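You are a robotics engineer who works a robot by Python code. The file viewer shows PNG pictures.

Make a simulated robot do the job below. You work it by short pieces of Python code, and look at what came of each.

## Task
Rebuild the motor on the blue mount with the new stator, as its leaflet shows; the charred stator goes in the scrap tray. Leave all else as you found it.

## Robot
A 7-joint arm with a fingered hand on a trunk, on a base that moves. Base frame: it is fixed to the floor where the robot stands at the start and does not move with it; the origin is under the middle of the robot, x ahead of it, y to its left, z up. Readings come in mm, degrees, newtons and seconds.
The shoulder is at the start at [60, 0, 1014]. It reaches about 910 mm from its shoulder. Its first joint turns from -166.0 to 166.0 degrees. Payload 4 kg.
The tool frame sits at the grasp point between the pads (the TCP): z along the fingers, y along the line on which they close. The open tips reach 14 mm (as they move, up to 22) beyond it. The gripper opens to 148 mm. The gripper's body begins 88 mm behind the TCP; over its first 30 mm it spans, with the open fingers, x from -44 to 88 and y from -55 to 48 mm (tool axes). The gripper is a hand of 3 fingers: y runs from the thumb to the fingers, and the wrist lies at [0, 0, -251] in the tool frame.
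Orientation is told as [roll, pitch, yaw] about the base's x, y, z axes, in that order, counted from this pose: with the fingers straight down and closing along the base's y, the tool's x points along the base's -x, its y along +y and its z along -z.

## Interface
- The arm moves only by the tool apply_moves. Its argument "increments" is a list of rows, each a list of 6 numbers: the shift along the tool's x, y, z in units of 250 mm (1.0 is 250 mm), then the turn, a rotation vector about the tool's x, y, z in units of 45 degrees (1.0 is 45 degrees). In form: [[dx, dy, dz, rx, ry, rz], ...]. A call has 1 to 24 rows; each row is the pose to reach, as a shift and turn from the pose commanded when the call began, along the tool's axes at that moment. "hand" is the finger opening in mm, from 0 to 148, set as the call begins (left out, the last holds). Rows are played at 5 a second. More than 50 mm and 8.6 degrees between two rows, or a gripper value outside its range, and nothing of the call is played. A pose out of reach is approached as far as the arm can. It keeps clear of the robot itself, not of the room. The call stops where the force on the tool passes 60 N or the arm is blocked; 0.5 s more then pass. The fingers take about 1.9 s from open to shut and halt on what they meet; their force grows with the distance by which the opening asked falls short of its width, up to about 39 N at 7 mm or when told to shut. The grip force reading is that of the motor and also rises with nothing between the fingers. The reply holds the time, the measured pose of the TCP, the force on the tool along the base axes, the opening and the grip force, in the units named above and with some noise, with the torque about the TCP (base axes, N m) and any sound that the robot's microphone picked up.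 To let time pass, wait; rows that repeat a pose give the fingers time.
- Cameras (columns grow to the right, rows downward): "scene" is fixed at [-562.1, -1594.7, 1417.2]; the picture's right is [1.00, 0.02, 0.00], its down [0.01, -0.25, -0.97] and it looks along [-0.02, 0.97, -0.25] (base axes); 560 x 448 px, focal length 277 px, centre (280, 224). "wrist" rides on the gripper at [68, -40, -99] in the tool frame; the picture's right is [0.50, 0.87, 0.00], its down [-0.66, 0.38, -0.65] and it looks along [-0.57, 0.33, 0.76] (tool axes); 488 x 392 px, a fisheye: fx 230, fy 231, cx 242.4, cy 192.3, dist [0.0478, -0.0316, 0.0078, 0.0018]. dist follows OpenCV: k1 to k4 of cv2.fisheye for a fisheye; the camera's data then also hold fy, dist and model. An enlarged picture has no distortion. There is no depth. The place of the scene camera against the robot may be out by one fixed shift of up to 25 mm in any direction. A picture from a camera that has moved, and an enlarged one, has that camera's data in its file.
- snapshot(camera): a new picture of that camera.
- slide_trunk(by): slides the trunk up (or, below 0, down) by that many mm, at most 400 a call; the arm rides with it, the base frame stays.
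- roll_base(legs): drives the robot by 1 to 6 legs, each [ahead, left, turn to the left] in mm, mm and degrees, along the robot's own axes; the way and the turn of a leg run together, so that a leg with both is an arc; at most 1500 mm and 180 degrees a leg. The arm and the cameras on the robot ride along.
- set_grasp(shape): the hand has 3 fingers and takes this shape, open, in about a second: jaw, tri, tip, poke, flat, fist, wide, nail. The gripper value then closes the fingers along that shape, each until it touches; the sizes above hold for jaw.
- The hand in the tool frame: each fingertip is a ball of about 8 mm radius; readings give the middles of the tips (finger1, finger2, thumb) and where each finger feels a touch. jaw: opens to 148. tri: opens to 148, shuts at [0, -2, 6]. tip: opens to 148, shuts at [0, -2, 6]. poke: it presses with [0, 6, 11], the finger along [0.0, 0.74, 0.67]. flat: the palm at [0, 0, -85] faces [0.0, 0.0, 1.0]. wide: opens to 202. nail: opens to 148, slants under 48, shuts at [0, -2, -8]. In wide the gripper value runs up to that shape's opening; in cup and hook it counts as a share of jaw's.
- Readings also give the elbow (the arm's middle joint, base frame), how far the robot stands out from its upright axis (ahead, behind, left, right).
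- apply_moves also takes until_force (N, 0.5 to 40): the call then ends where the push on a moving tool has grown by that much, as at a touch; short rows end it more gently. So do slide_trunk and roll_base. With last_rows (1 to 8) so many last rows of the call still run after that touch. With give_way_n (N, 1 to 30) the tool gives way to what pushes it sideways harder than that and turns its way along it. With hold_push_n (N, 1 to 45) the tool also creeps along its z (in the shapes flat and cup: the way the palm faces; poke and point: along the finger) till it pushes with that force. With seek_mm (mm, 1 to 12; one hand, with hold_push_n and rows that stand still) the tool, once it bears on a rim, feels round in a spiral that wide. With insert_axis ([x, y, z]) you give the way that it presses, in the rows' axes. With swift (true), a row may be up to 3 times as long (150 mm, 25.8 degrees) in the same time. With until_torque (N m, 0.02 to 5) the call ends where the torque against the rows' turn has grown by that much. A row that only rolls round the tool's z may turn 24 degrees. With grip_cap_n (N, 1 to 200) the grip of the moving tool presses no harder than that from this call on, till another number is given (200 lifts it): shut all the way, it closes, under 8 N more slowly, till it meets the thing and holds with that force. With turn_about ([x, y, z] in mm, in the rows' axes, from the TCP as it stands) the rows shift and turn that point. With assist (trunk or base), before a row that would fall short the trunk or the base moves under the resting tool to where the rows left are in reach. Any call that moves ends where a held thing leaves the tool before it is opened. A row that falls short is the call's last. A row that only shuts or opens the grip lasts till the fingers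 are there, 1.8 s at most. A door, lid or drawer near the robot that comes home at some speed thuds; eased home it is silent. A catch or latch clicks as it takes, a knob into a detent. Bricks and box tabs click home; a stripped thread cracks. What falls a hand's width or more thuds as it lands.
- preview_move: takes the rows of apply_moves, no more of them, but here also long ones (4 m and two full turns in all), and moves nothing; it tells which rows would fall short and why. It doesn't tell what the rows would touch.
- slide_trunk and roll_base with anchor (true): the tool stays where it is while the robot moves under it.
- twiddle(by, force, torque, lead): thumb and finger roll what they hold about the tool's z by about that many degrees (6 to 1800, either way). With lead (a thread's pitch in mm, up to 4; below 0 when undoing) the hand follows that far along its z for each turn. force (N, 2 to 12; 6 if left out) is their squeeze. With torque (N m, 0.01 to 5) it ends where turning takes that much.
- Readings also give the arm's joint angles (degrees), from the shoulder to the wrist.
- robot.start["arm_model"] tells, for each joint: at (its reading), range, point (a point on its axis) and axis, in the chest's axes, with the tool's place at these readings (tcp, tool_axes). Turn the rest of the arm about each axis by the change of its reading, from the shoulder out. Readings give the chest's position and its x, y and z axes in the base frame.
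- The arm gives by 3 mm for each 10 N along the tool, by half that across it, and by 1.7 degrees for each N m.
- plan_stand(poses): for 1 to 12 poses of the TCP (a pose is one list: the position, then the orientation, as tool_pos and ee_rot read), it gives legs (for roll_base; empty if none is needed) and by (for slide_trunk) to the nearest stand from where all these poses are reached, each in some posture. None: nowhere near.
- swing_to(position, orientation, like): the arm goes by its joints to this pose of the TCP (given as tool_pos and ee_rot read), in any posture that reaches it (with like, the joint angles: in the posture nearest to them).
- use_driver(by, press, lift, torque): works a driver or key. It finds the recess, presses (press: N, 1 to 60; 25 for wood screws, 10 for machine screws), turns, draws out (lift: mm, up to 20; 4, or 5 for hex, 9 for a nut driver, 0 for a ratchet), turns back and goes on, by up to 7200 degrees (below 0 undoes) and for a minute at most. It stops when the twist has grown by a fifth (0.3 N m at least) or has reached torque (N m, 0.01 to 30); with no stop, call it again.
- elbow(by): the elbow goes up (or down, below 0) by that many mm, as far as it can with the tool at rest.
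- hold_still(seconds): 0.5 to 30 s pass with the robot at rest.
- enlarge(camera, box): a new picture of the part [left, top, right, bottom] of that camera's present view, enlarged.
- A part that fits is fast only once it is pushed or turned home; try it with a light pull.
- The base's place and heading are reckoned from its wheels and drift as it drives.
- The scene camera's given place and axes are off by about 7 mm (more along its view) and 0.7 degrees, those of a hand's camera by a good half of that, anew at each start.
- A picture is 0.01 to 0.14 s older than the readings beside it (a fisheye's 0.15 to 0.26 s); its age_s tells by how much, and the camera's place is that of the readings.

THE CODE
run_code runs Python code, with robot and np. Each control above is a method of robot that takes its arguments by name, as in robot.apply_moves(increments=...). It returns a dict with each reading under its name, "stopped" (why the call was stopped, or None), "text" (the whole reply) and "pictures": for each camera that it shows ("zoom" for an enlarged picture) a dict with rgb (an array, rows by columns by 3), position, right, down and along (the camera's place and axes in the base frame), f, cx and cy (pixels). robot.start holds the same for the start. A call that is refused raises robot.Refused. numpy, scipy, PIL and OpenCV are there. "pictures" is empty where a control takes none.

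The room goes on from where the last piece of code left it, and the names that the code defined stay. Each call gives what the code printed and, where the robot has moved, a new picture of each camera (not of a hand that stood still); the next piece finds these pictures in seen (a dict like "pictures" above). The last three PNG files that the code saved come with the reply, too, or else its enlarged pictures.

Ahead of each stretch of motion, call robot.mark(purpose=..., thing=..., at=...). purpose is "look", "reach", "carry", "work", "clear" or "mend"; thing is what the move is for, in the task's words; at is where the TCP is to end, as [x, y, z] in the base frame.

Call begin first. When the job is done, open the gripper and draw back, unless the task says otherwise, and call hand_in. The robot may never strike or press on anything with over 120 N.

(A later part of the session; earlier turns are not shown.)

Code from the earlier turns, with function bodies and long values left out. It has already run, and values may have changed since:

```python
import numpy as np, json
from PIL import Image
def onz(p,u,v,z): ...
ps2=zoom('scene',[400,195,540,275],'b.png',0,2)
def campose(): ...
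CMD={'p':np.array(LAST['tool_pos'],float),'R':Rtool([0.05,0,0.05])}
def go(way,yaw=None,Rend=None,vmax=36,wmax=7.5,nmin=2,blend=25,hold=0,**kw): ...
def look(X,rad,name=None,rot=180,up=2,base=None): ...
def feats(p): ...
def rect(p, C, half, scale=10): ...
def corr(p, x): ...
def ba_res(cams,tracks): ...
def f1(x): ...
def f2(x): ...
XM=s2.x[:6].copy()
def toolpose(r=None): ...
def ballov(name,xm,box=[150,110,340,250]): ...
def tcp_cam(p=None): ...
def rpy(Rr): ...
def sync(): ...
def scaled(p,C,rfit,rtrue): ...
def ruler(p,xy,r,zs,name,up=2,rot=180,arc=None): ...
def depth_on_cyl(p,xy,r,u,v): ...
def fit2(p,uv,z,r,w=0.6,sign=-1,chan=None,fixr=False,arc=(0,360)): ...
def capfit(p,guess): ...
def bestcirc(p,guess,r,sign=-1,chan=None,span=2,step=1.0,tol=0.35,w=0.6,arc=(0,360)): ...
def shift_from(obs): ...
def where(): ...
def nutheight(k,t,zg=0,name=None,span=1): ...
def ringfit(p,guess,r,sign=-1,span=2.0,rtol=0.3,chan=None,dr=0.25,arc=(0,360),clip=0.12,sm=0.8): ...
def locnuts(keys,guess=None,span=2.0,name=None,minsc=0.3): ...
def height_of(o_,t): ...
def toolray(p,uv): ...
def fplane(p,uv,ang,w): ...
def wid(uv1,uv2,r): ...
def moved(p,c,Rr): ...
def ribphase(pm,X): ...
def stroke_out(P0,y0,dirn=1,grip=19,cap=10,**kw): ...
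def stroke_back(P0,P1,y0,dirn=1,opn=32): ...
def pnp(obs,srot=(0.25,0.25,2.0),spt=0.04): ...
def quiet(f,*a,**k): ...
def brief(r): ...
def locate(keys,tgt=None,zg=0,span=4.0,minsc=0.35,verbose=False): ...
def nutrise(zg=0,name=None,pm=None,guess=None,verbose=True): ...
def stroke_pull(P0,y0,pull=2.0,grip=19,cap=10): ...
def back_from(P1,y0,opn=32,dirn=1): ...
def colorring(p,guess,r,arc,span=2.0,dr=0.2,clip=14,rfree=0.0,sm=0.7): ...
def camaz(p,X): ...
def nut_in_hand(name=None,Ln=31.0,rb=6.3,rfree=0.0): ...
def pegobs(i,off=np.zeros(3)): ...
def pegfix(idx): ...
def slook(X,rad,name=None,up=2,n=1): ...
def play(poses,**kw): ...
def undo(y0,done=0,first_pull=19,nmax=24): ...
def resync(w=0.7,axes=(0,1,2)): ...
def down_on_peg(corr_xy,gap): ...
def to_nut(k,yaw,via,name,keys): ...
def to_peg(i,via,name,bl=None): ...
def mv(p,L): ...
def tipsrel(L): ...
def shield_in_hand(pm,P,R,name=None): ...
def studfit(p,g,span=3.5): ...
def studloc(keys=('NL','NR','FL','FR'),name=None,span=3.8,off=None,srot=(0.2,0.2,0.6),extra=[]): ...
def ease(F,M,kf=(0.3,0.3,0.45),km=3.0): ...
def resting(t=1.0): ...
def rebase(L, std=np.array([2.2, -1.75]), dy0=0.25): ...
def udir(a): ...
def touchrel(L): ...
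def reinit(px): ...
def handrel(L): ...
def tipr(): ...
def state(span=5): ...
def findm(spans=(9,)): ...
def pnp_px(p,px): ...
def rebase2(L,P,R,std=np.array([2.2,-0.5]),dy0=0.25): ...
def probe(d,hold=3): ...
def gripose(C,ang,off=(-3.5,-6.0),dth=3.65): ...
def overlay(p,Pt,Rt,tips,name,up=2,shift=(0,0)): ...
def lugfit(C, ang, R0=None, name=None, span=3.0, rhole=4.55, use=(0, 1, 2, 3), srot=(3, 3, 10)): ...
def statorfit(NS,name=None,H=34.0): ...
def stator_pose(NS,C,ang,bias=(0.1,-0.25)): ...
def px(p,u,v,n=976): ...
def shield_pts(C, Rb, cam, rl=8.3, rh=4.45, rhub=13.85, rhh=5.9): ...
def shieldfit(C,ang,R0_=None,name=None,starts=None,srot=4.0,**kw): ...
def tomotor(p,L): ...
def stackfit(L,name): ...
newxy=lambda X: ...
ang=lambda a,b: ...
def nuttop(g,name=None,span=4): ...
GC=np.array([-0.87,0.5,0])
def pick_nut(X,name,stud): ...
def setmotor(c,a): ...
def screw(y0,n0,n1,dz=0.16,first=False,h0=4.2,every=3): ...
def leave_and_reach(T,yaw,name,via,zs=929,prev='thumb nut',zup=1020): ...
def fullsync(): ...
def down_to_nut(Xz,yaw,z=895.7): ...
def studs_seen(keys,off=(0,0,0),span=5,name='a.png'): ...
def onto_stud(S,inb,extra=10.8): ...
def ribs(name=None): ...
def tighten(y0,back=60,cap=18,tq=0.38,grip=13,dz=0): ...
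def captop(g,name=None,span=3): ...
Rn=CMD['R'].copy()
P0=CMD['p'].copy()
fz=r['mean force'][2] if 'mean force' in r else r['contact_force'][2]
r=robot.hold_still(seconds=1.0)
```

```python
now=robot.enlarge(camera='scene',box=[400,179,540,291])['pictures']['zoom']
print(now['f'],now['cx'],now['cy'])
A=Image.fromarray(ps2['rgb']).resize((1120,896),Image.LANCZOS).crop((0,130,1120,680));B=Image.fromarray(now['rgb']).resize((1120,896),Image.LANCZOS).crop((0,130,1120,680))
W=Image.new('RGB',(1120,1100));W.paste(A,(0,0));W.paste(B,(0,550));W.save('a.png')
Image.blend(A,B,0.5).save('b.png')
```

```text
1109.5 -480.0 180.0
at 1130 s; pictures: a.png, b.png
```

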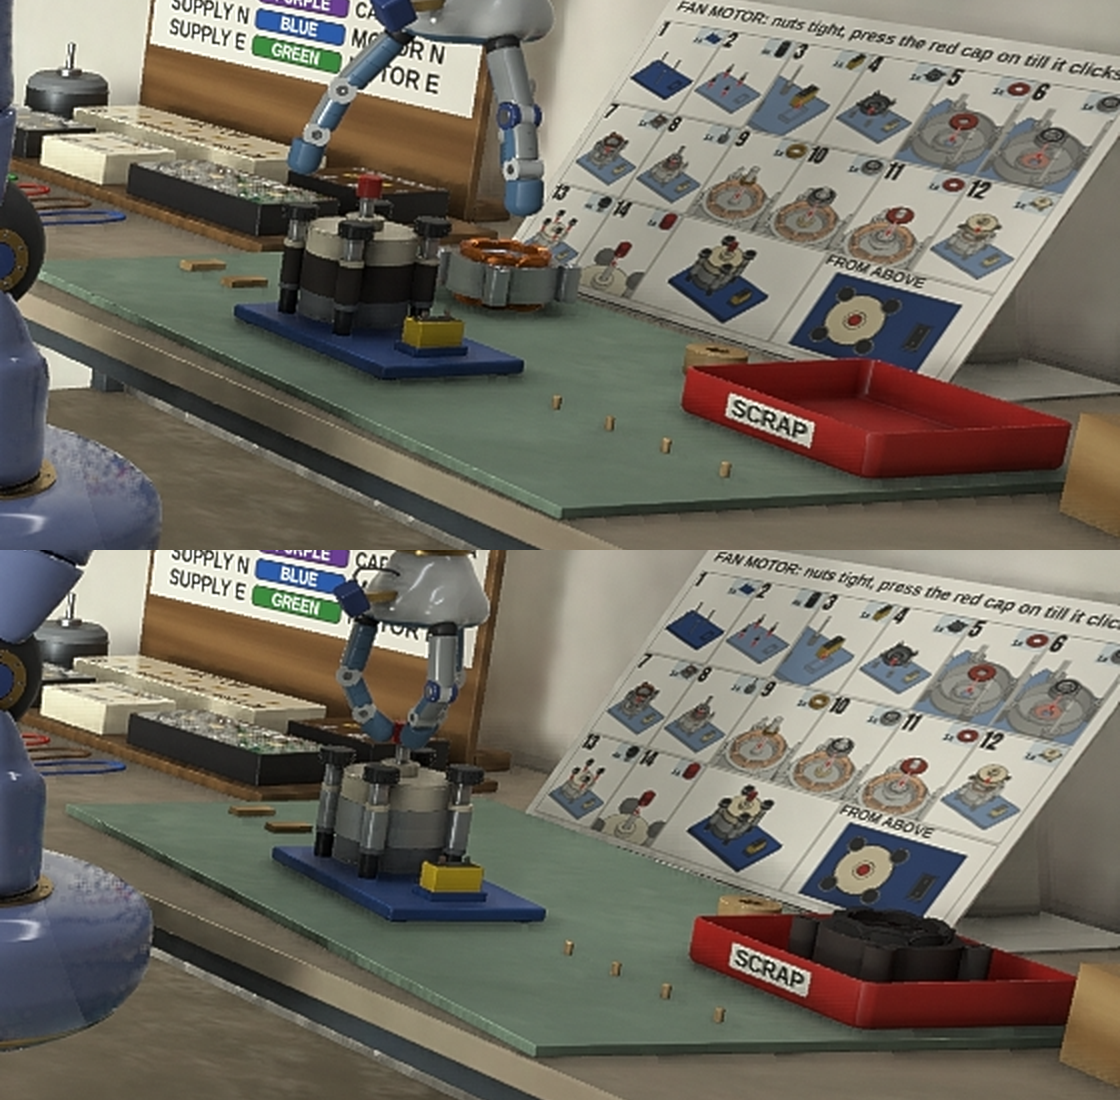

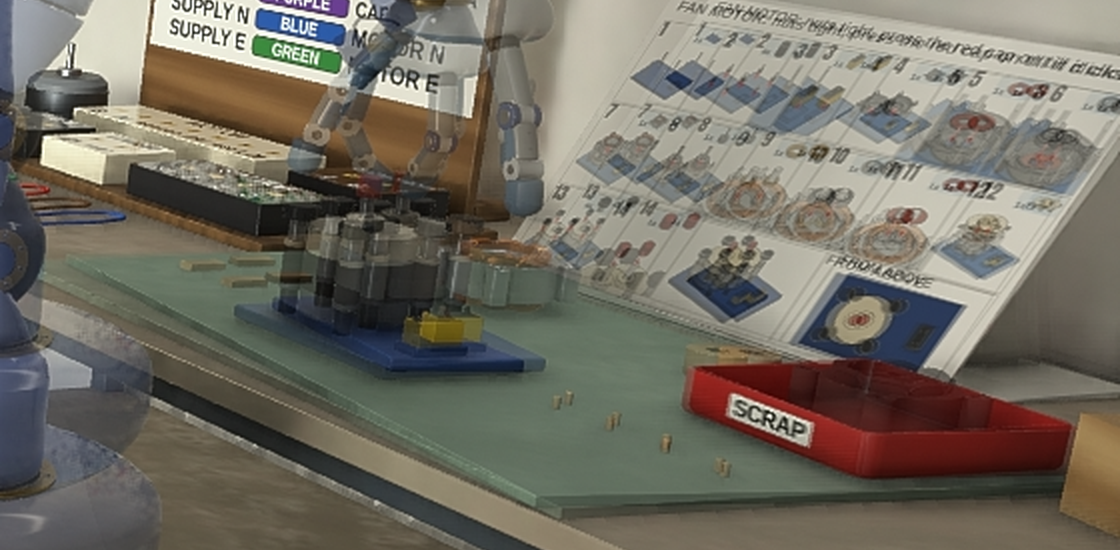

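```python
def bp(u,v,z): return onz(now,u/2,(v+130)/2,z)[:2]
pairs_={'mount NL':((235,307),(272,299),877),'mount NR':((385,367),(393,357),877),'mount FR':((524,361),(546,357),877),'peg0':((557,407),(569,403),867),'peg3':((725,476),(719,471),867),
'mat NR':((561,511),(537,498),867),'strip L':((181,262),(229,258),872),'strip R':((221,280),(265,275),872),'ring':((716,351),(750,353),890),'tray NL':((686,368),(694,368),899),'tray NR':((866,435),(865,434),899),'mat NL':((18,258),(67,256),867)}
out={}
for k,(a,b,z) in pairs_.items():
    A_,B_=bp(*a,z),bp(*b,z);out[k]=(A_,B_);print(k,A_,B_,B_-A_,round(float(np.linalg.norm(B_-A_))))
for a,b in (('mount NR','mount NL'),('peg3','peg0'),('mat NR','strip L'),('tray NR','tray NL')):
    print(a,b,[round(float(ang(out[a][i],out[b][i])),1) for i in (0,1)])
```

```text
mount NL [441.26 287.89] [486.65 314.2 ] [45.39 26.32] 52
mount NR [474.96 116.96] [496.45 143.95] [21.5  26.98] 34
mount FR [595.75 135.35] [620.26 146.57] [24.51 11.22] 27
peg0 [569.26  49.48] [584.67  59.39] [15.42  9.91] 18
peg3 [ 590.89 -100.41] [593.81 -90.32] [ 2.92 10.09] 11
mat NR [ 432.65 -170.61] [ 431.78 -146.46] [-0.87 24.15] 24
strip L [475.95 458.76] [528.76 474.6 ] [52.81 15.84] 55
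strip R [482.26 395.03] [531.64 413.44] [49.38 18.41] 53
ring [737.36 123.66] [760.58 118.82] [23.22 -4.84] 24
tray NL [661.28  49.6 ] [667.39  49.73] [6.11 0.13] 6
tray NR [ 680.08 -102.94] [ 681.   -100.83] [0.92 2.11] 2
mat NL [335.66 489.27] [386.03 497.84] [50.37  8.57] 51
mount NR mount NL [101.2, 93.3]
peg3 peg0 [98.2, 93.5]
mat NR strip L [86.1, 81.1]
tray NR tray NL [97.0, 95.2]
at 1130 s; pictures: none, as the robot has not moved
```

```python
P0=CMD['p'].copy();Rn=CMD['R'].copy()
robot.mark(purpose='clear',thing='red cap',at=[527,267,1035])
r=play([(P0,Rn)]*2+[(P0+[0,0,z],Rn) for z in (7,21,32)],hand=148)
assert not r['stopped']
MCn=np.array([526.6,267.6]);H=MCn+(48.5+82+16)*udir(15)[:2];print(H)
robot.mark(purpose='mend',thing='blue mount and mat',at=[float(H[0]),float(H[1]),901])
r=go([[*H,1036],[*H,960]],yaw=45,vmax=34,blend=25,hold=1);where()
p=look([560,275,930],95,'a.png')
sp=slook([580,280,950],130,'b.png',n=1)
```

```text
clock: 1133.6 | tool_pos: [528.1, 267.7, 1037.1] | ee_rot: [-0.2, 0.2, -4.9] | contact_force: [-0.7, -0.3, -0.2] | moment: [-0.01, -0.01, -0.03] | finger_gap: 147.8 | gripper_force: 0.0
[668.11 305.52]
clock: 1135.7 | tool_pos: [668.3, 305.5, 958.7] | ee_rot: [0.1, 0.6, 45.1] | contact_force: [-0.2, -0.1, -0.8] | moment: [-0.05, 0.03, 0.01] | finger_gap: 147.8 | gripper_force: 0.0
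   tcp(cam) [666.3  303.21 959.29] [ 0.09  0.49 44.94] cmd [668.11 305.52 960.  ] [ 0.  0. 45.] tips [[71.1, 41.3, 5.8], [-70.9, 41.0, 6.4], [0.4, -81.5, 5.9]]
at 1136 s; pictures: scene, wrist, a.png, b.png
```

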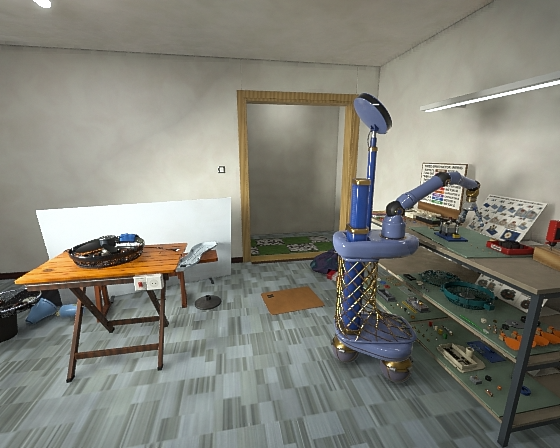

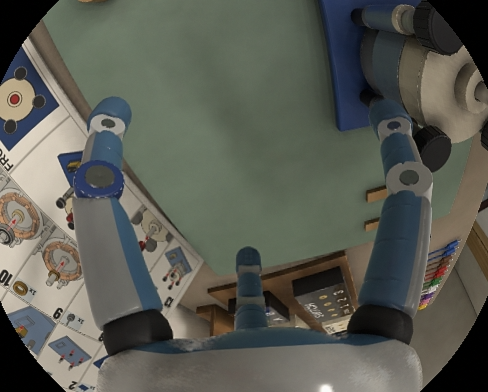

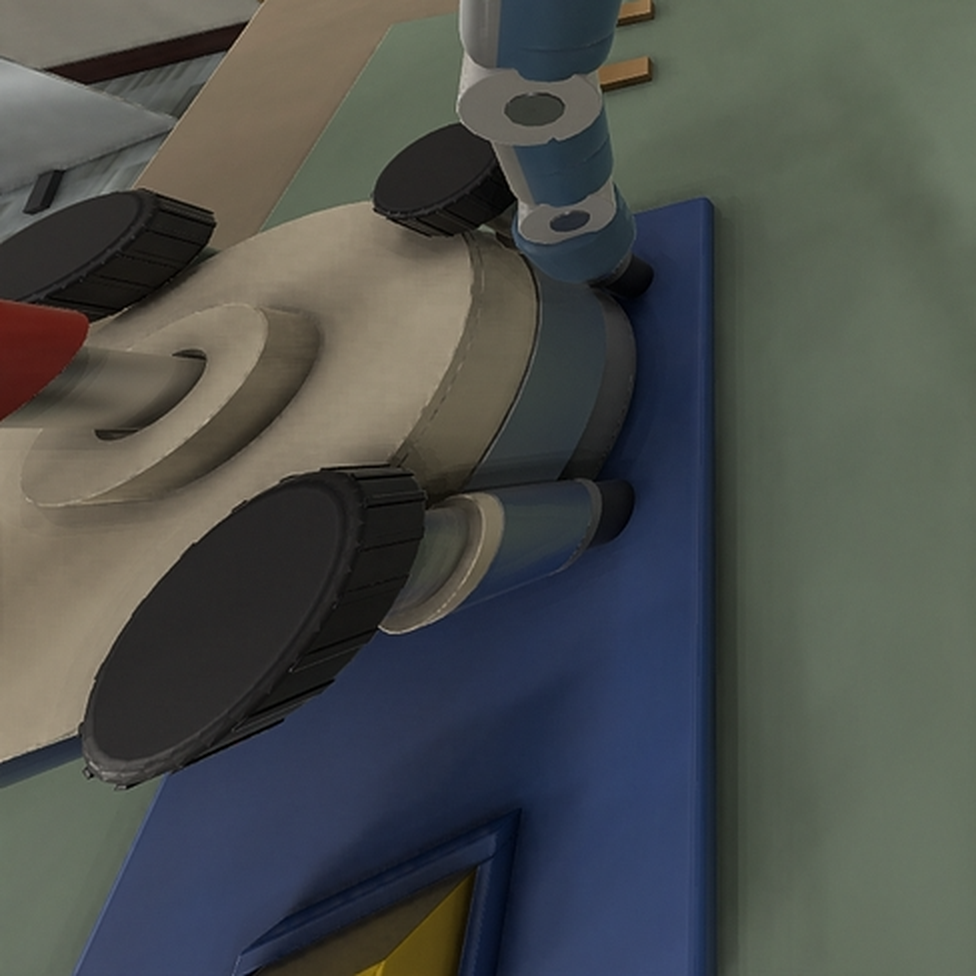

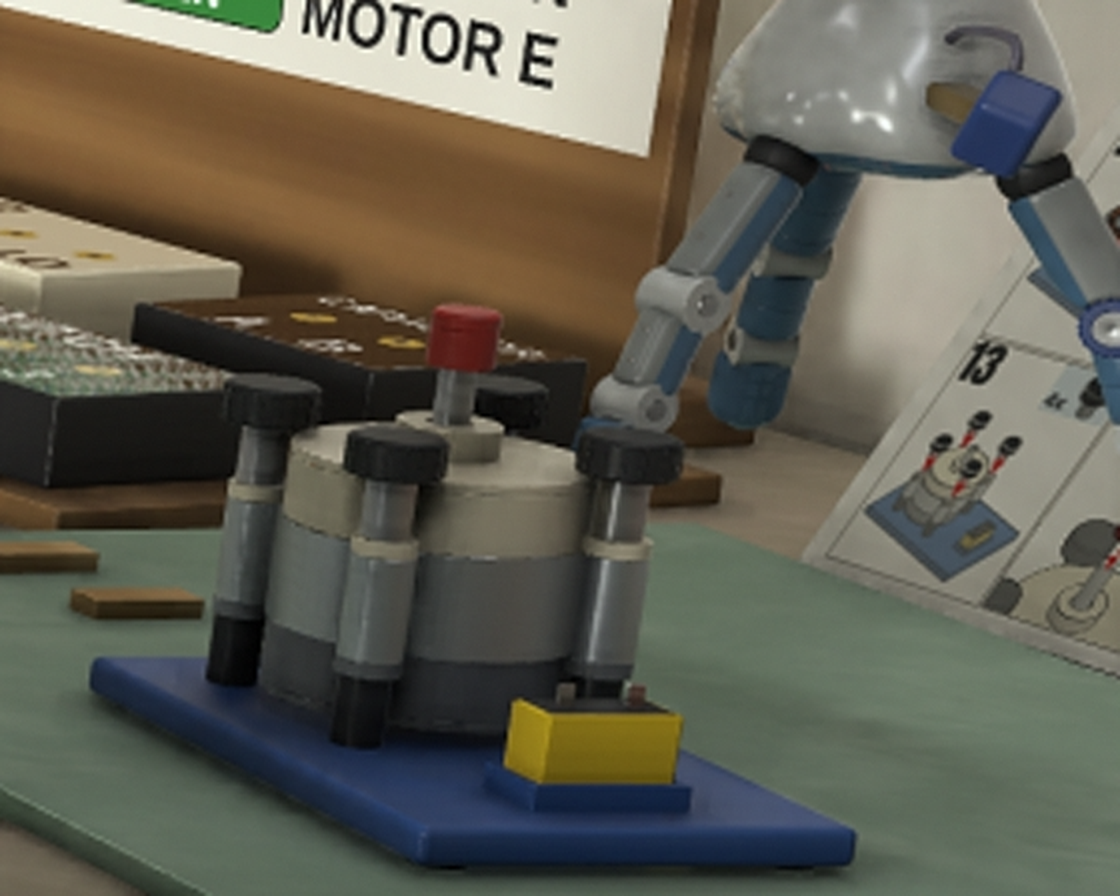

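```python
u=udir(203);P0=np.r_[CMD['p'][:2],904]
robot.mark(purpose='mend',thing='blue mount and mat',at=[float(v) for v in P0+54*u])
r=go([P0,P0+7*u],vmax=22,blend=7,nmin=4)
if not r['stopped'] and np.linalg.norm(r['contact_force'])<5:
    r=go([P0+33*u],vmax=4.5,until_force=24)
where()
def cmp(name):
    now=robot.enlarge(camera='scene',box=[400,179,540,291])['pictures']['zoom']
    A=Image.fromarray(ps2['rgb']).resize((1120,896),Image.LANCZOS).crop((0,130,1120,680));B=Image.fromarray(now['rgb']).resize((1120,896),Image.LANCZOS).crop((0,130,1120,680))
    W=Image.new('RGB',(1120,1100));W.paste(Image.blend(A,B,0.5),(0,0));W.paste(B,(0,550));W.save(name)
cmp('a.png')
```

```text
clock: 1137.1 | tool_pos: [663.3, 302.7, 904.1] | ee_rot: [0.0, 0.4, 44.8] | contact_force: [-0.1, -0.6, 0.2] | moment: [0.04, -0.02, 0.04] | finger_gap: 147.8 | gripper_force: 0.0
clock: 1138.9 | tool_pos: [641.7, 292.6, 908.4] | ee_rot: [0.4, 1.1, 44.9] | contact_force: [11.6, 3.1, 7.9] | moment: [-0.17, 0.67, 0.01] | finger_gap: 147.8 | gripper_force: 0.0 | touch: [[64.3, 39.9, 7.2], -, -]
   tcp(cam) [640.4  291.43 908.35] [ 0.41  0.98 45.02] cmd [637.73 292.62 904.  ] [ 0.  0. 45.] tips [[61.0, 34.3, 10.3], [-70.9, 41.0, 6.4], [0.4, -81.5, 5.9]]
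at 1139 s; pictures: scene, wrist, a.png
```

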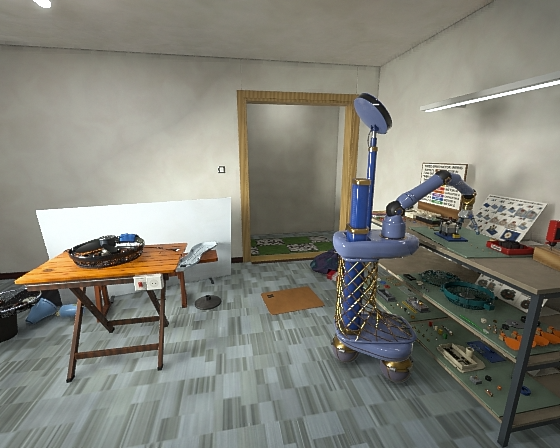

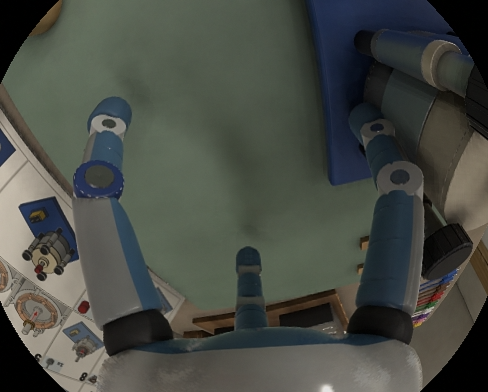

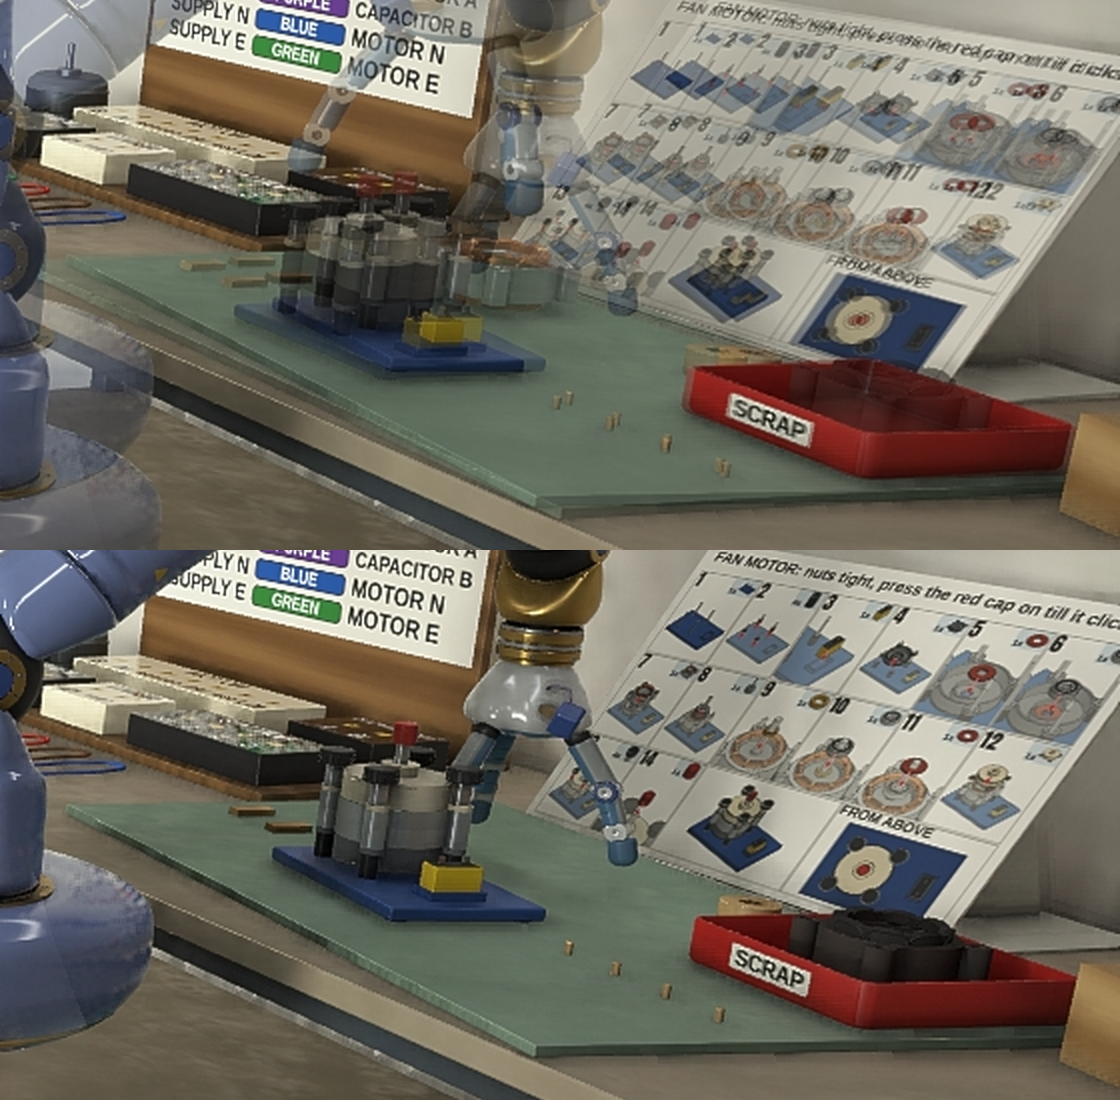

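```python
p=look([570,280,935],62,'a.png')
sp=slook([590,280,940],90,'b.png',n=2)
```

```text
at 1139 s; pictures: a.png, b.png
```

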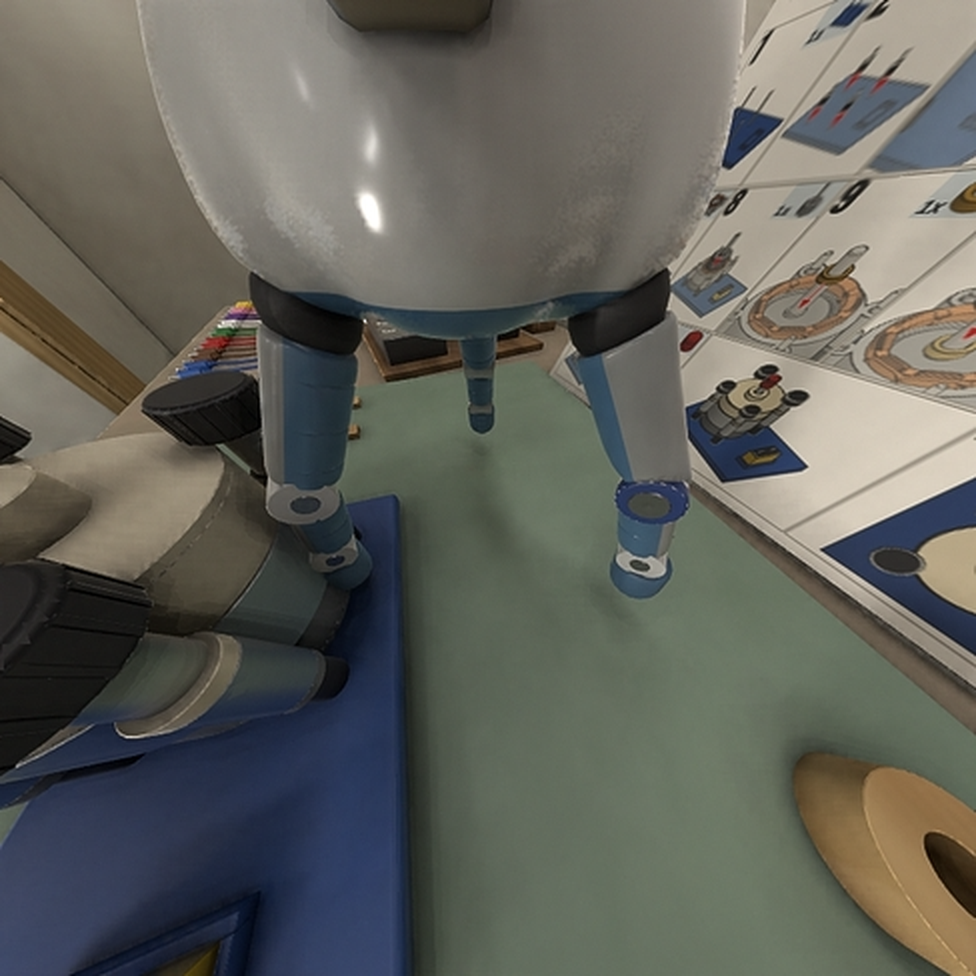

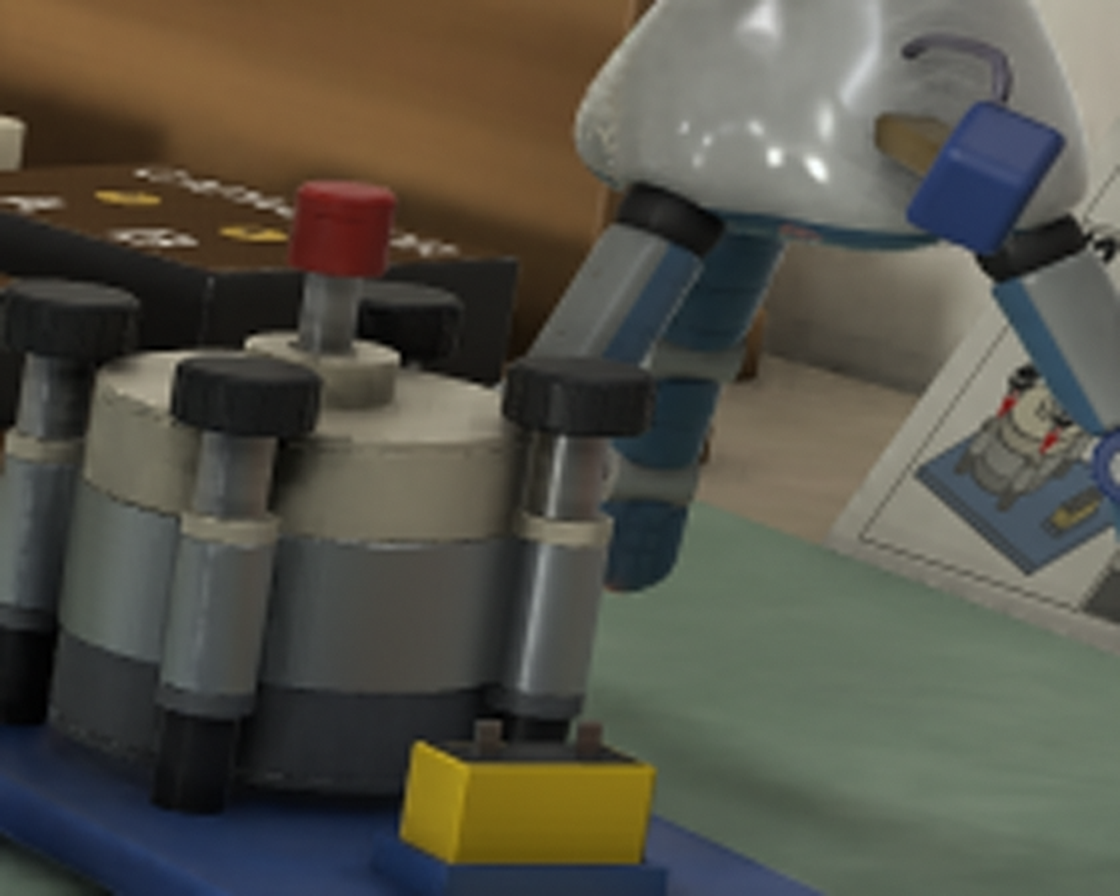

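```python
pm=corr(look([580,500,868],120,'a.png'),XM)
print(pm['position'])
```

```text
[ 626.71  213.37 1007.23]
at 1139 s; pictures: a.png
```

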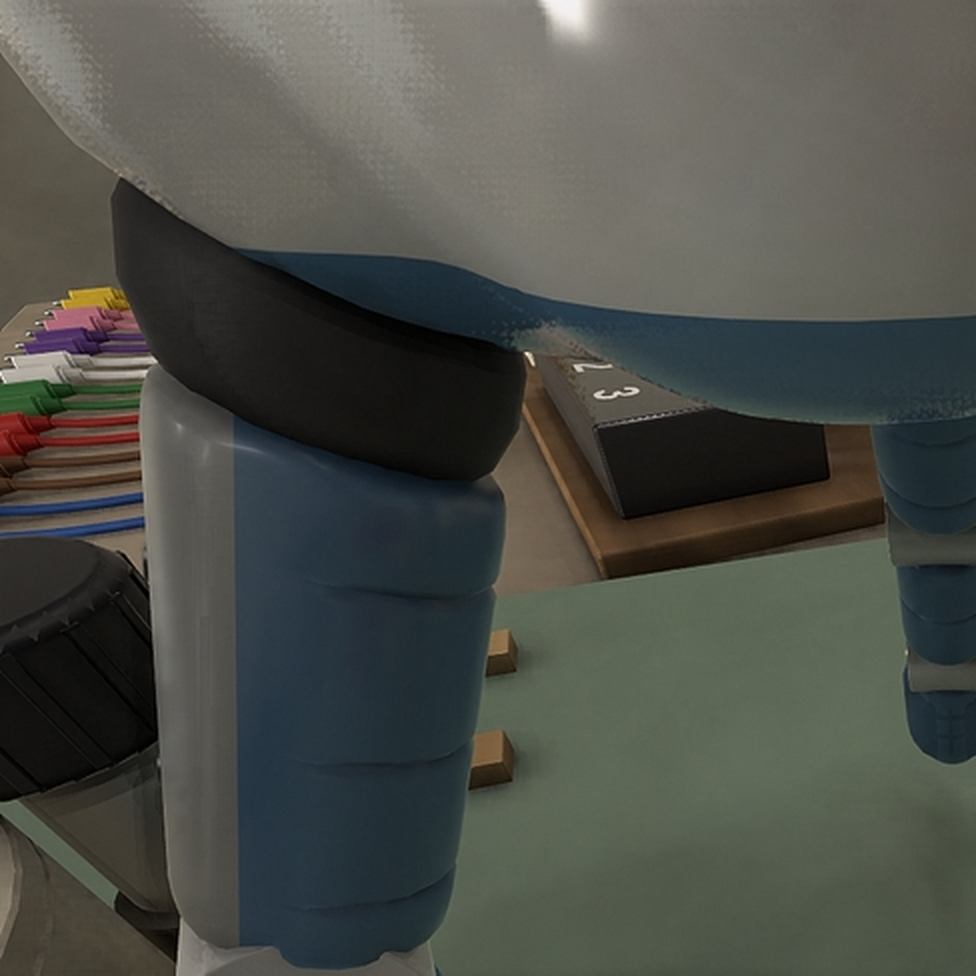

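```python
for nm,(u_,v_,z) in {'L end a':(515,668,865),'L end b':(516,644,865),'R end a':(512,780,865),'R end b':(514,745,865),'board corner':(608,577,861.5),'board far':(882,522,861.5),'mat edge':(600,580,865),'mat edge2':(880,538,865)}.items():
    print(nm,onz(pm,*px(pm,u_,v_),z))
print(onz(pm,*px(pm,505,763),870),onz(pm,*px(pm,505,763),872))
```

```text
L end a [542.03 492.75 865.  ]
L end b [540.94 509.05 865.  ]
R end a [546.66 429.73 865.  ]
R end b [545.67 447.3  865.  ]
board corner [569.17 559.65 861.5 ]
board far [680.91 576.99 861.5 ]
mat edge [567.66 549.69 865.  ]
mat edge2 [675.96 553.49 865.  ]
[546.85 430.81 870.  ] [548.01 427.64 872.  ]
at 1139 s; pictures: none, as the robot has not moved
```

```python
E=np.array([541.5,501.0]);T=E+27*udir(3)[:2]
robot.mark(purpose='mend',thing='mat',at=[float(T[0]),float(T[1]),883])
r=go([np.r_[CMD['p'][:2]+30*udir(23)[:2],912]],vmax=14,nmin=3)
assert not r['stopped'] and np.linalg.norm(r['contact_force'])<3
r=go([[668,370,945],[600,470,945],[*T,930],[*T,897]],yaw=-27,vmax=26,blend=[35,30,15],hold=1,hand=0,grip_cap_n=30)
where()
pm=corr(look([545,501,870],40,'a.png'),XM)
```

```text
clock: 1139.9 | tool_pos: [666.4, 304.4, 911.4] | ee_rot: [0.1, 0.5, 44.8] | contact_force: [0.0, 0.2, -1.3] | moment: [0.0, 0.0, -0.02] | finger_gap: 147.9 | gripper_force: 0.2
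clock: 1143.2 | tool_pos: [570.5, 501.3, 895.9] | ee_rot: [-0.5, -0.1, -27.2] | contact_force: [0.4, -0.2, 0.2] | moment: [0.0, 0.0, 0.02] | finger_gap: 68.1 | gripper_force: 0.0
   tcp(cam) [568.88 503.34 897.43] [ -0.36  -0.06 -27.18] cmd [568.46 502.41 897.  ] [  0.   0. -27.] tips [[33.3, 18.4, 6.6], [-35.6, 21.4, 5.3], [0.4, -44.8, 5.7]]
at 1144 s; pictures: scene, wrist, a.png
```

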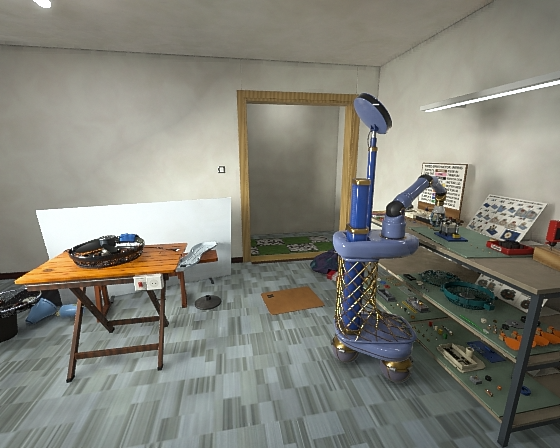

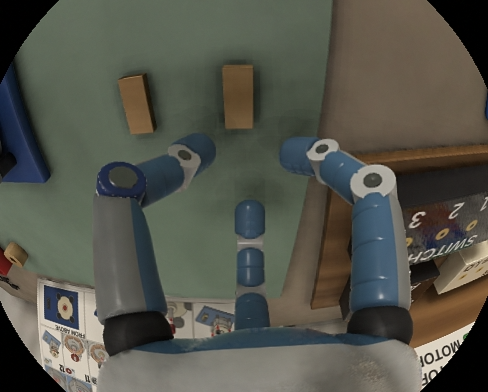

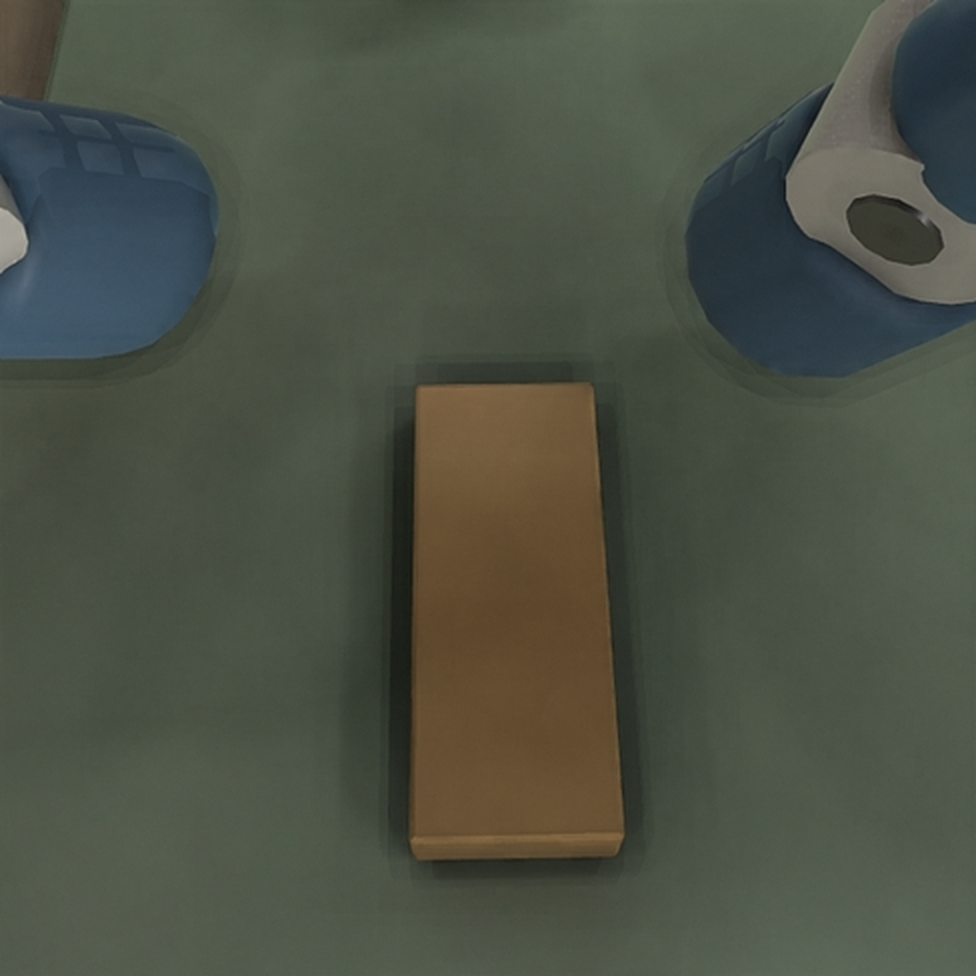

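```python
a_=onz(pm,*px(pm,417,385),871.5);b_=onz(pm,*px(pm,594,383),871.5);c_=onz(pm,*px(pm,412,836),871.5);print(a_,b_,np.linalg.norm(a_-b_),ang(c_,a_))
E=(a_+b_)[:2]/2;P,R=tcp_cam();T=E+25*udir(3)[:2]
d=np.r_[T-(P+R@GC)[:2],0];print(d)
P0=CMD['p']+d;Rn=CMD['R'].copy()
r=play([(P0-0.5*d,Rn),(P0-[0,0,1],Rn),(P0-[0,0,3],Rn)]+[(P0-[0,0,z],Rn) for z in (5.5,8,10.5,12.5,14.5,16.5,18)],until_force=3)
where()
p=look([550,501,875],45,'a.png')
```

```text
[546.64 503.3  871.5 ] [547.62 487.25 871.5 ] 16.07915393804927 3.9322417525740065
[ 2.21 -6.82  0.  ]
clock: 1147.5 | tool_pos: [571.0, 495.3, 884.0] | ee_rot: [-0.5, -0.1, -27.2] | contact_force: [1.1, 1.1, 1.6] | moment: [0.03, -0.02, 0.02] | finger_gap: 0.0 | gripper_force: 30.0 | stopped in row 9: the force on the tool changed by as much as was asked; the commanded pose now lies on the row's line, as far along as the tool got
   tcp(cam) [571.47 495.27 885.05] [ -0.56  -0.03 -27.18] cmd [570.67 495.59 884.73] [  0.   0. -27.] tips [[5.1, 2.9, 6.4], [-4.6, 3.6, 6.5], [-0.8, -6.4, 5.4]]
at 1147 s; pictures: scene, wrist, a.png
```

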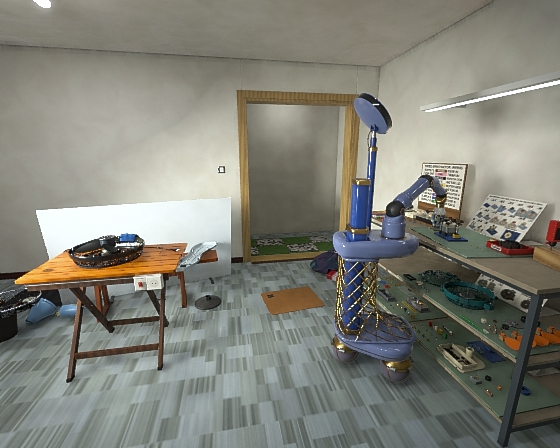

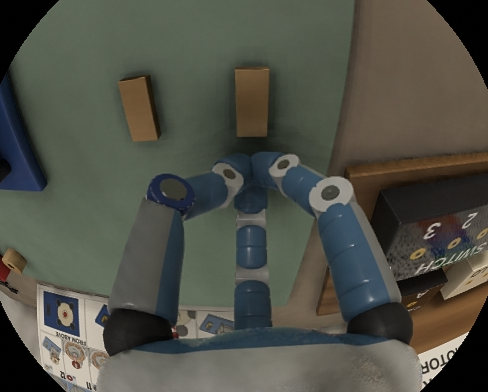

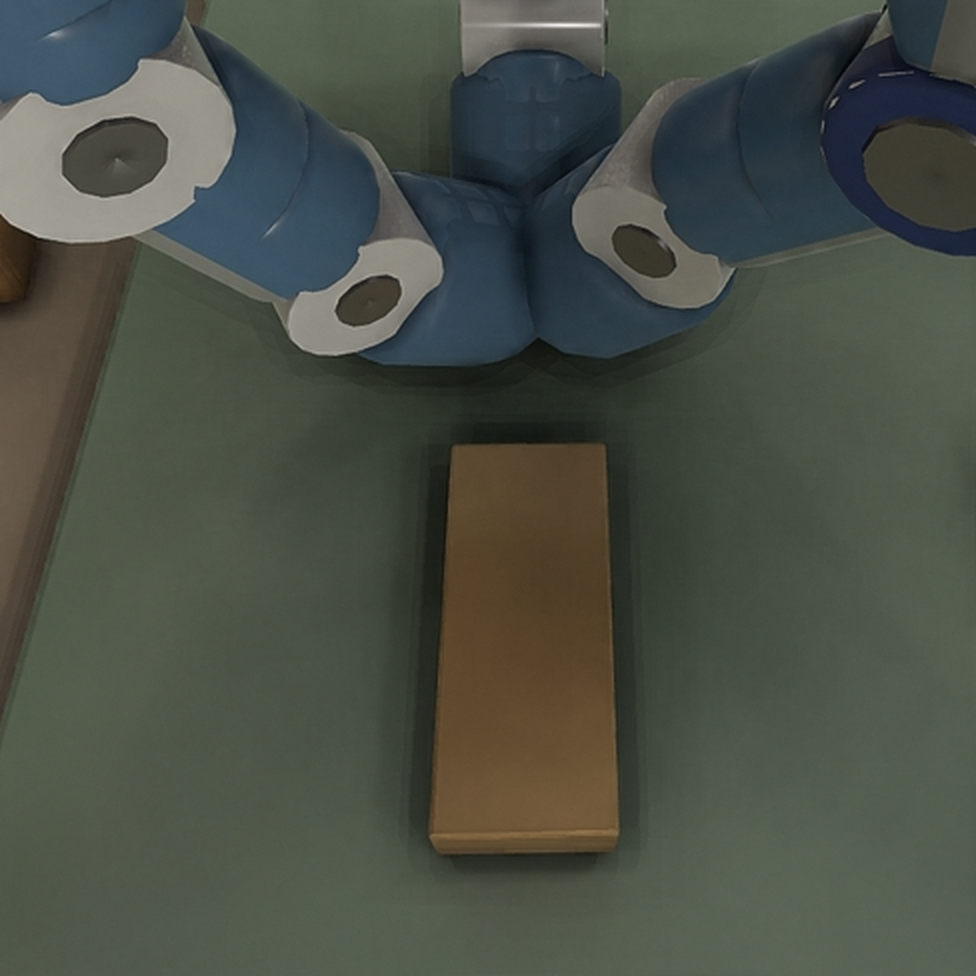

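```python
P0=CMD['p'].copy();robot.mark(purpose='mend',thing='mat',at=[528,488,884])
r=go([P0+9*udir(183),P0+9*udir(183)+21*udir(192)],vmax=4.5,blend=3,until_force=36)
where();cmp('a.png')
p=look([535,495,875],45,'b.png')
```

```text
clock: 1149.5 | tool_pos: [549.8, 489.0, 886.4] | ee_rot: [0.0, -0.5, -27.4] | contact_force: [18.6, 3.1, 2.0] | moment: [-0.01, -0.19, -0.04] | finger_gap: 0.0 | gripper_force: 29.8
   tcp(cam) [550.6  489.93 885.06] [  0.01  -0.47 -27.36] cmd [541.14 490.76 884.73] [  0.   0. -27.] tips [[4.4, 5.2, 5.7], [-5.1, 4.1, 7.7], [0.1, -4.0, 4.2]]
at 1150 s; pictures: scene, wrist, a.png, b.png
```

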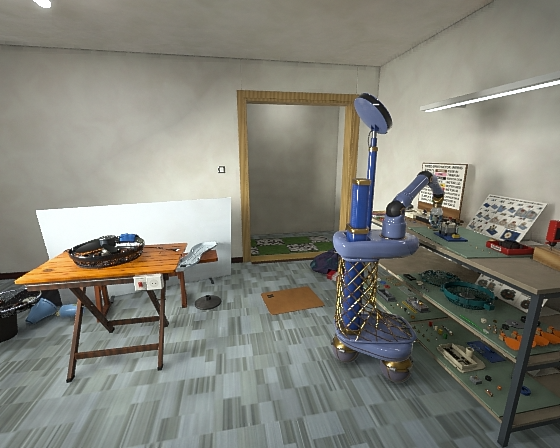

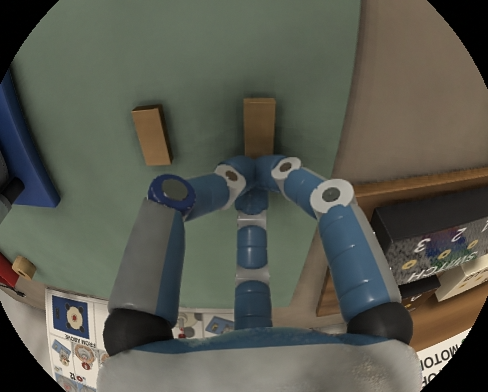

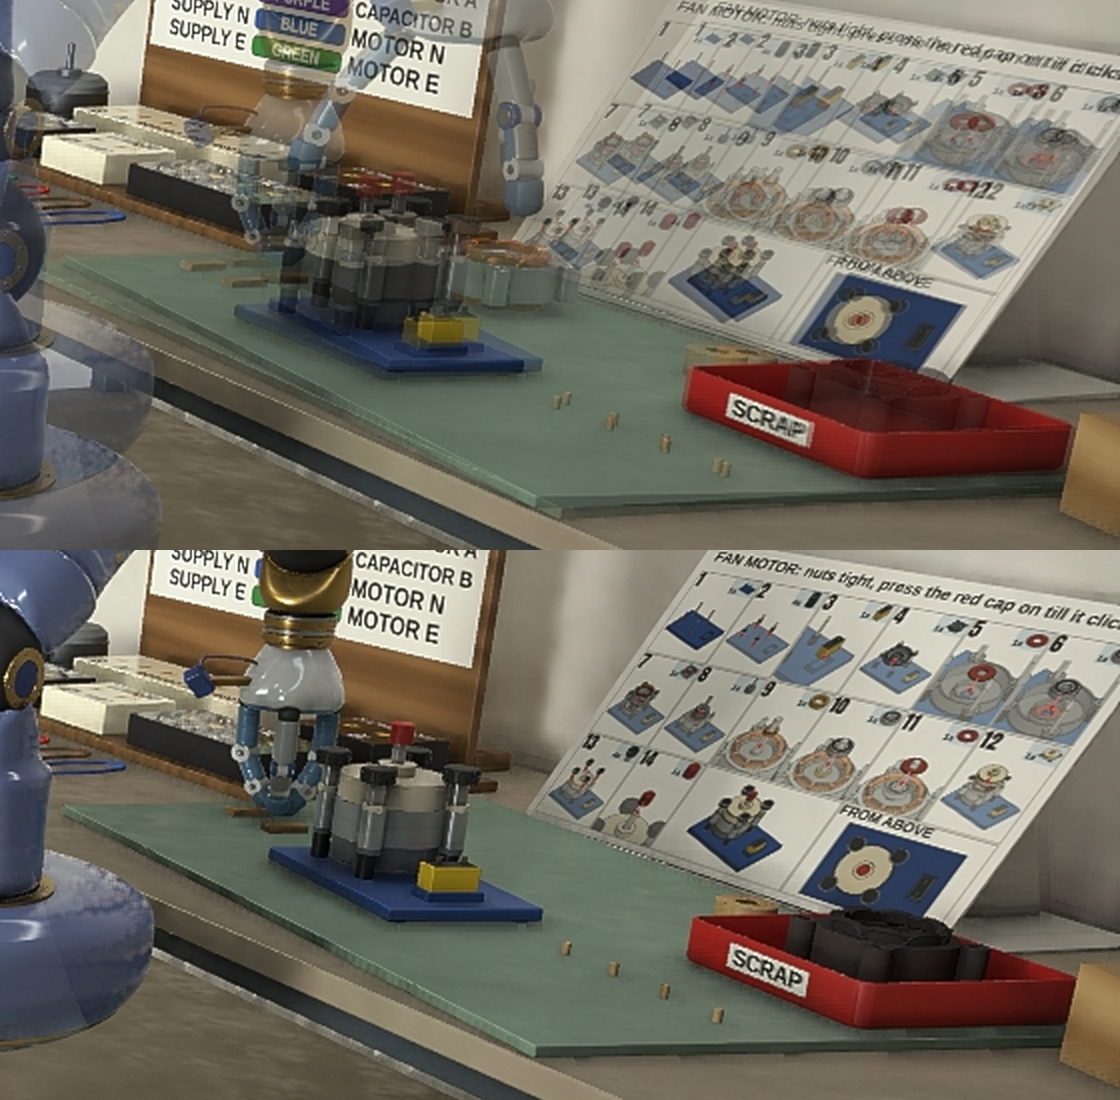

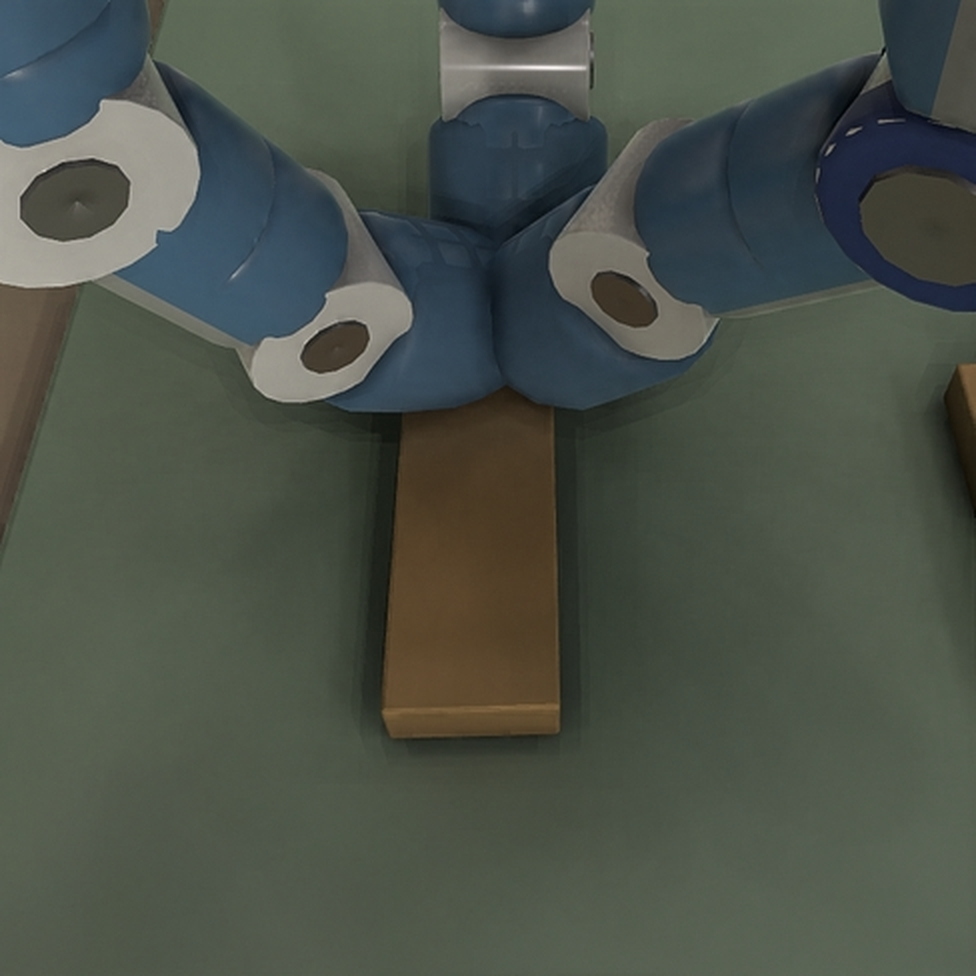

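```python
P0=CMD['p'].copy();robot.mark(purpose='mend',thing='mat',at=[516,481,885])
r=go([P0+35*udir(194)],vmax=4.5,until_force=16)
where();cmp('a.png')
```

```text
clock: 1152.5 | tool_pos: [506.4, 471.6, 883.7] | ee_rot: [-1.4, 0.1, -27.2] | contact_force: [-2.7, -11.7, 0.4] | moment: [-0.12, 0.05, 0.02] | finger_gap: 0.0 | gripper_force: 29.8 | stopped in row 10: the force on the tool changed by as much as was asked; the commanded pose now lies on the row's line, as far along as the tool got
   tcp(cam) [506.07 473.53 883.22] [ -1.31  -0.08 -27.21] cmd [507.18 482.29 884.73] [  0.   0. -27.] tips [[-16.6, 2.1, -4.0], [-5.0, -17.1, 2.0], [0.6, 5.1, -0.5]]
at 1154 s; pictures: scene, wrist, a.png
```

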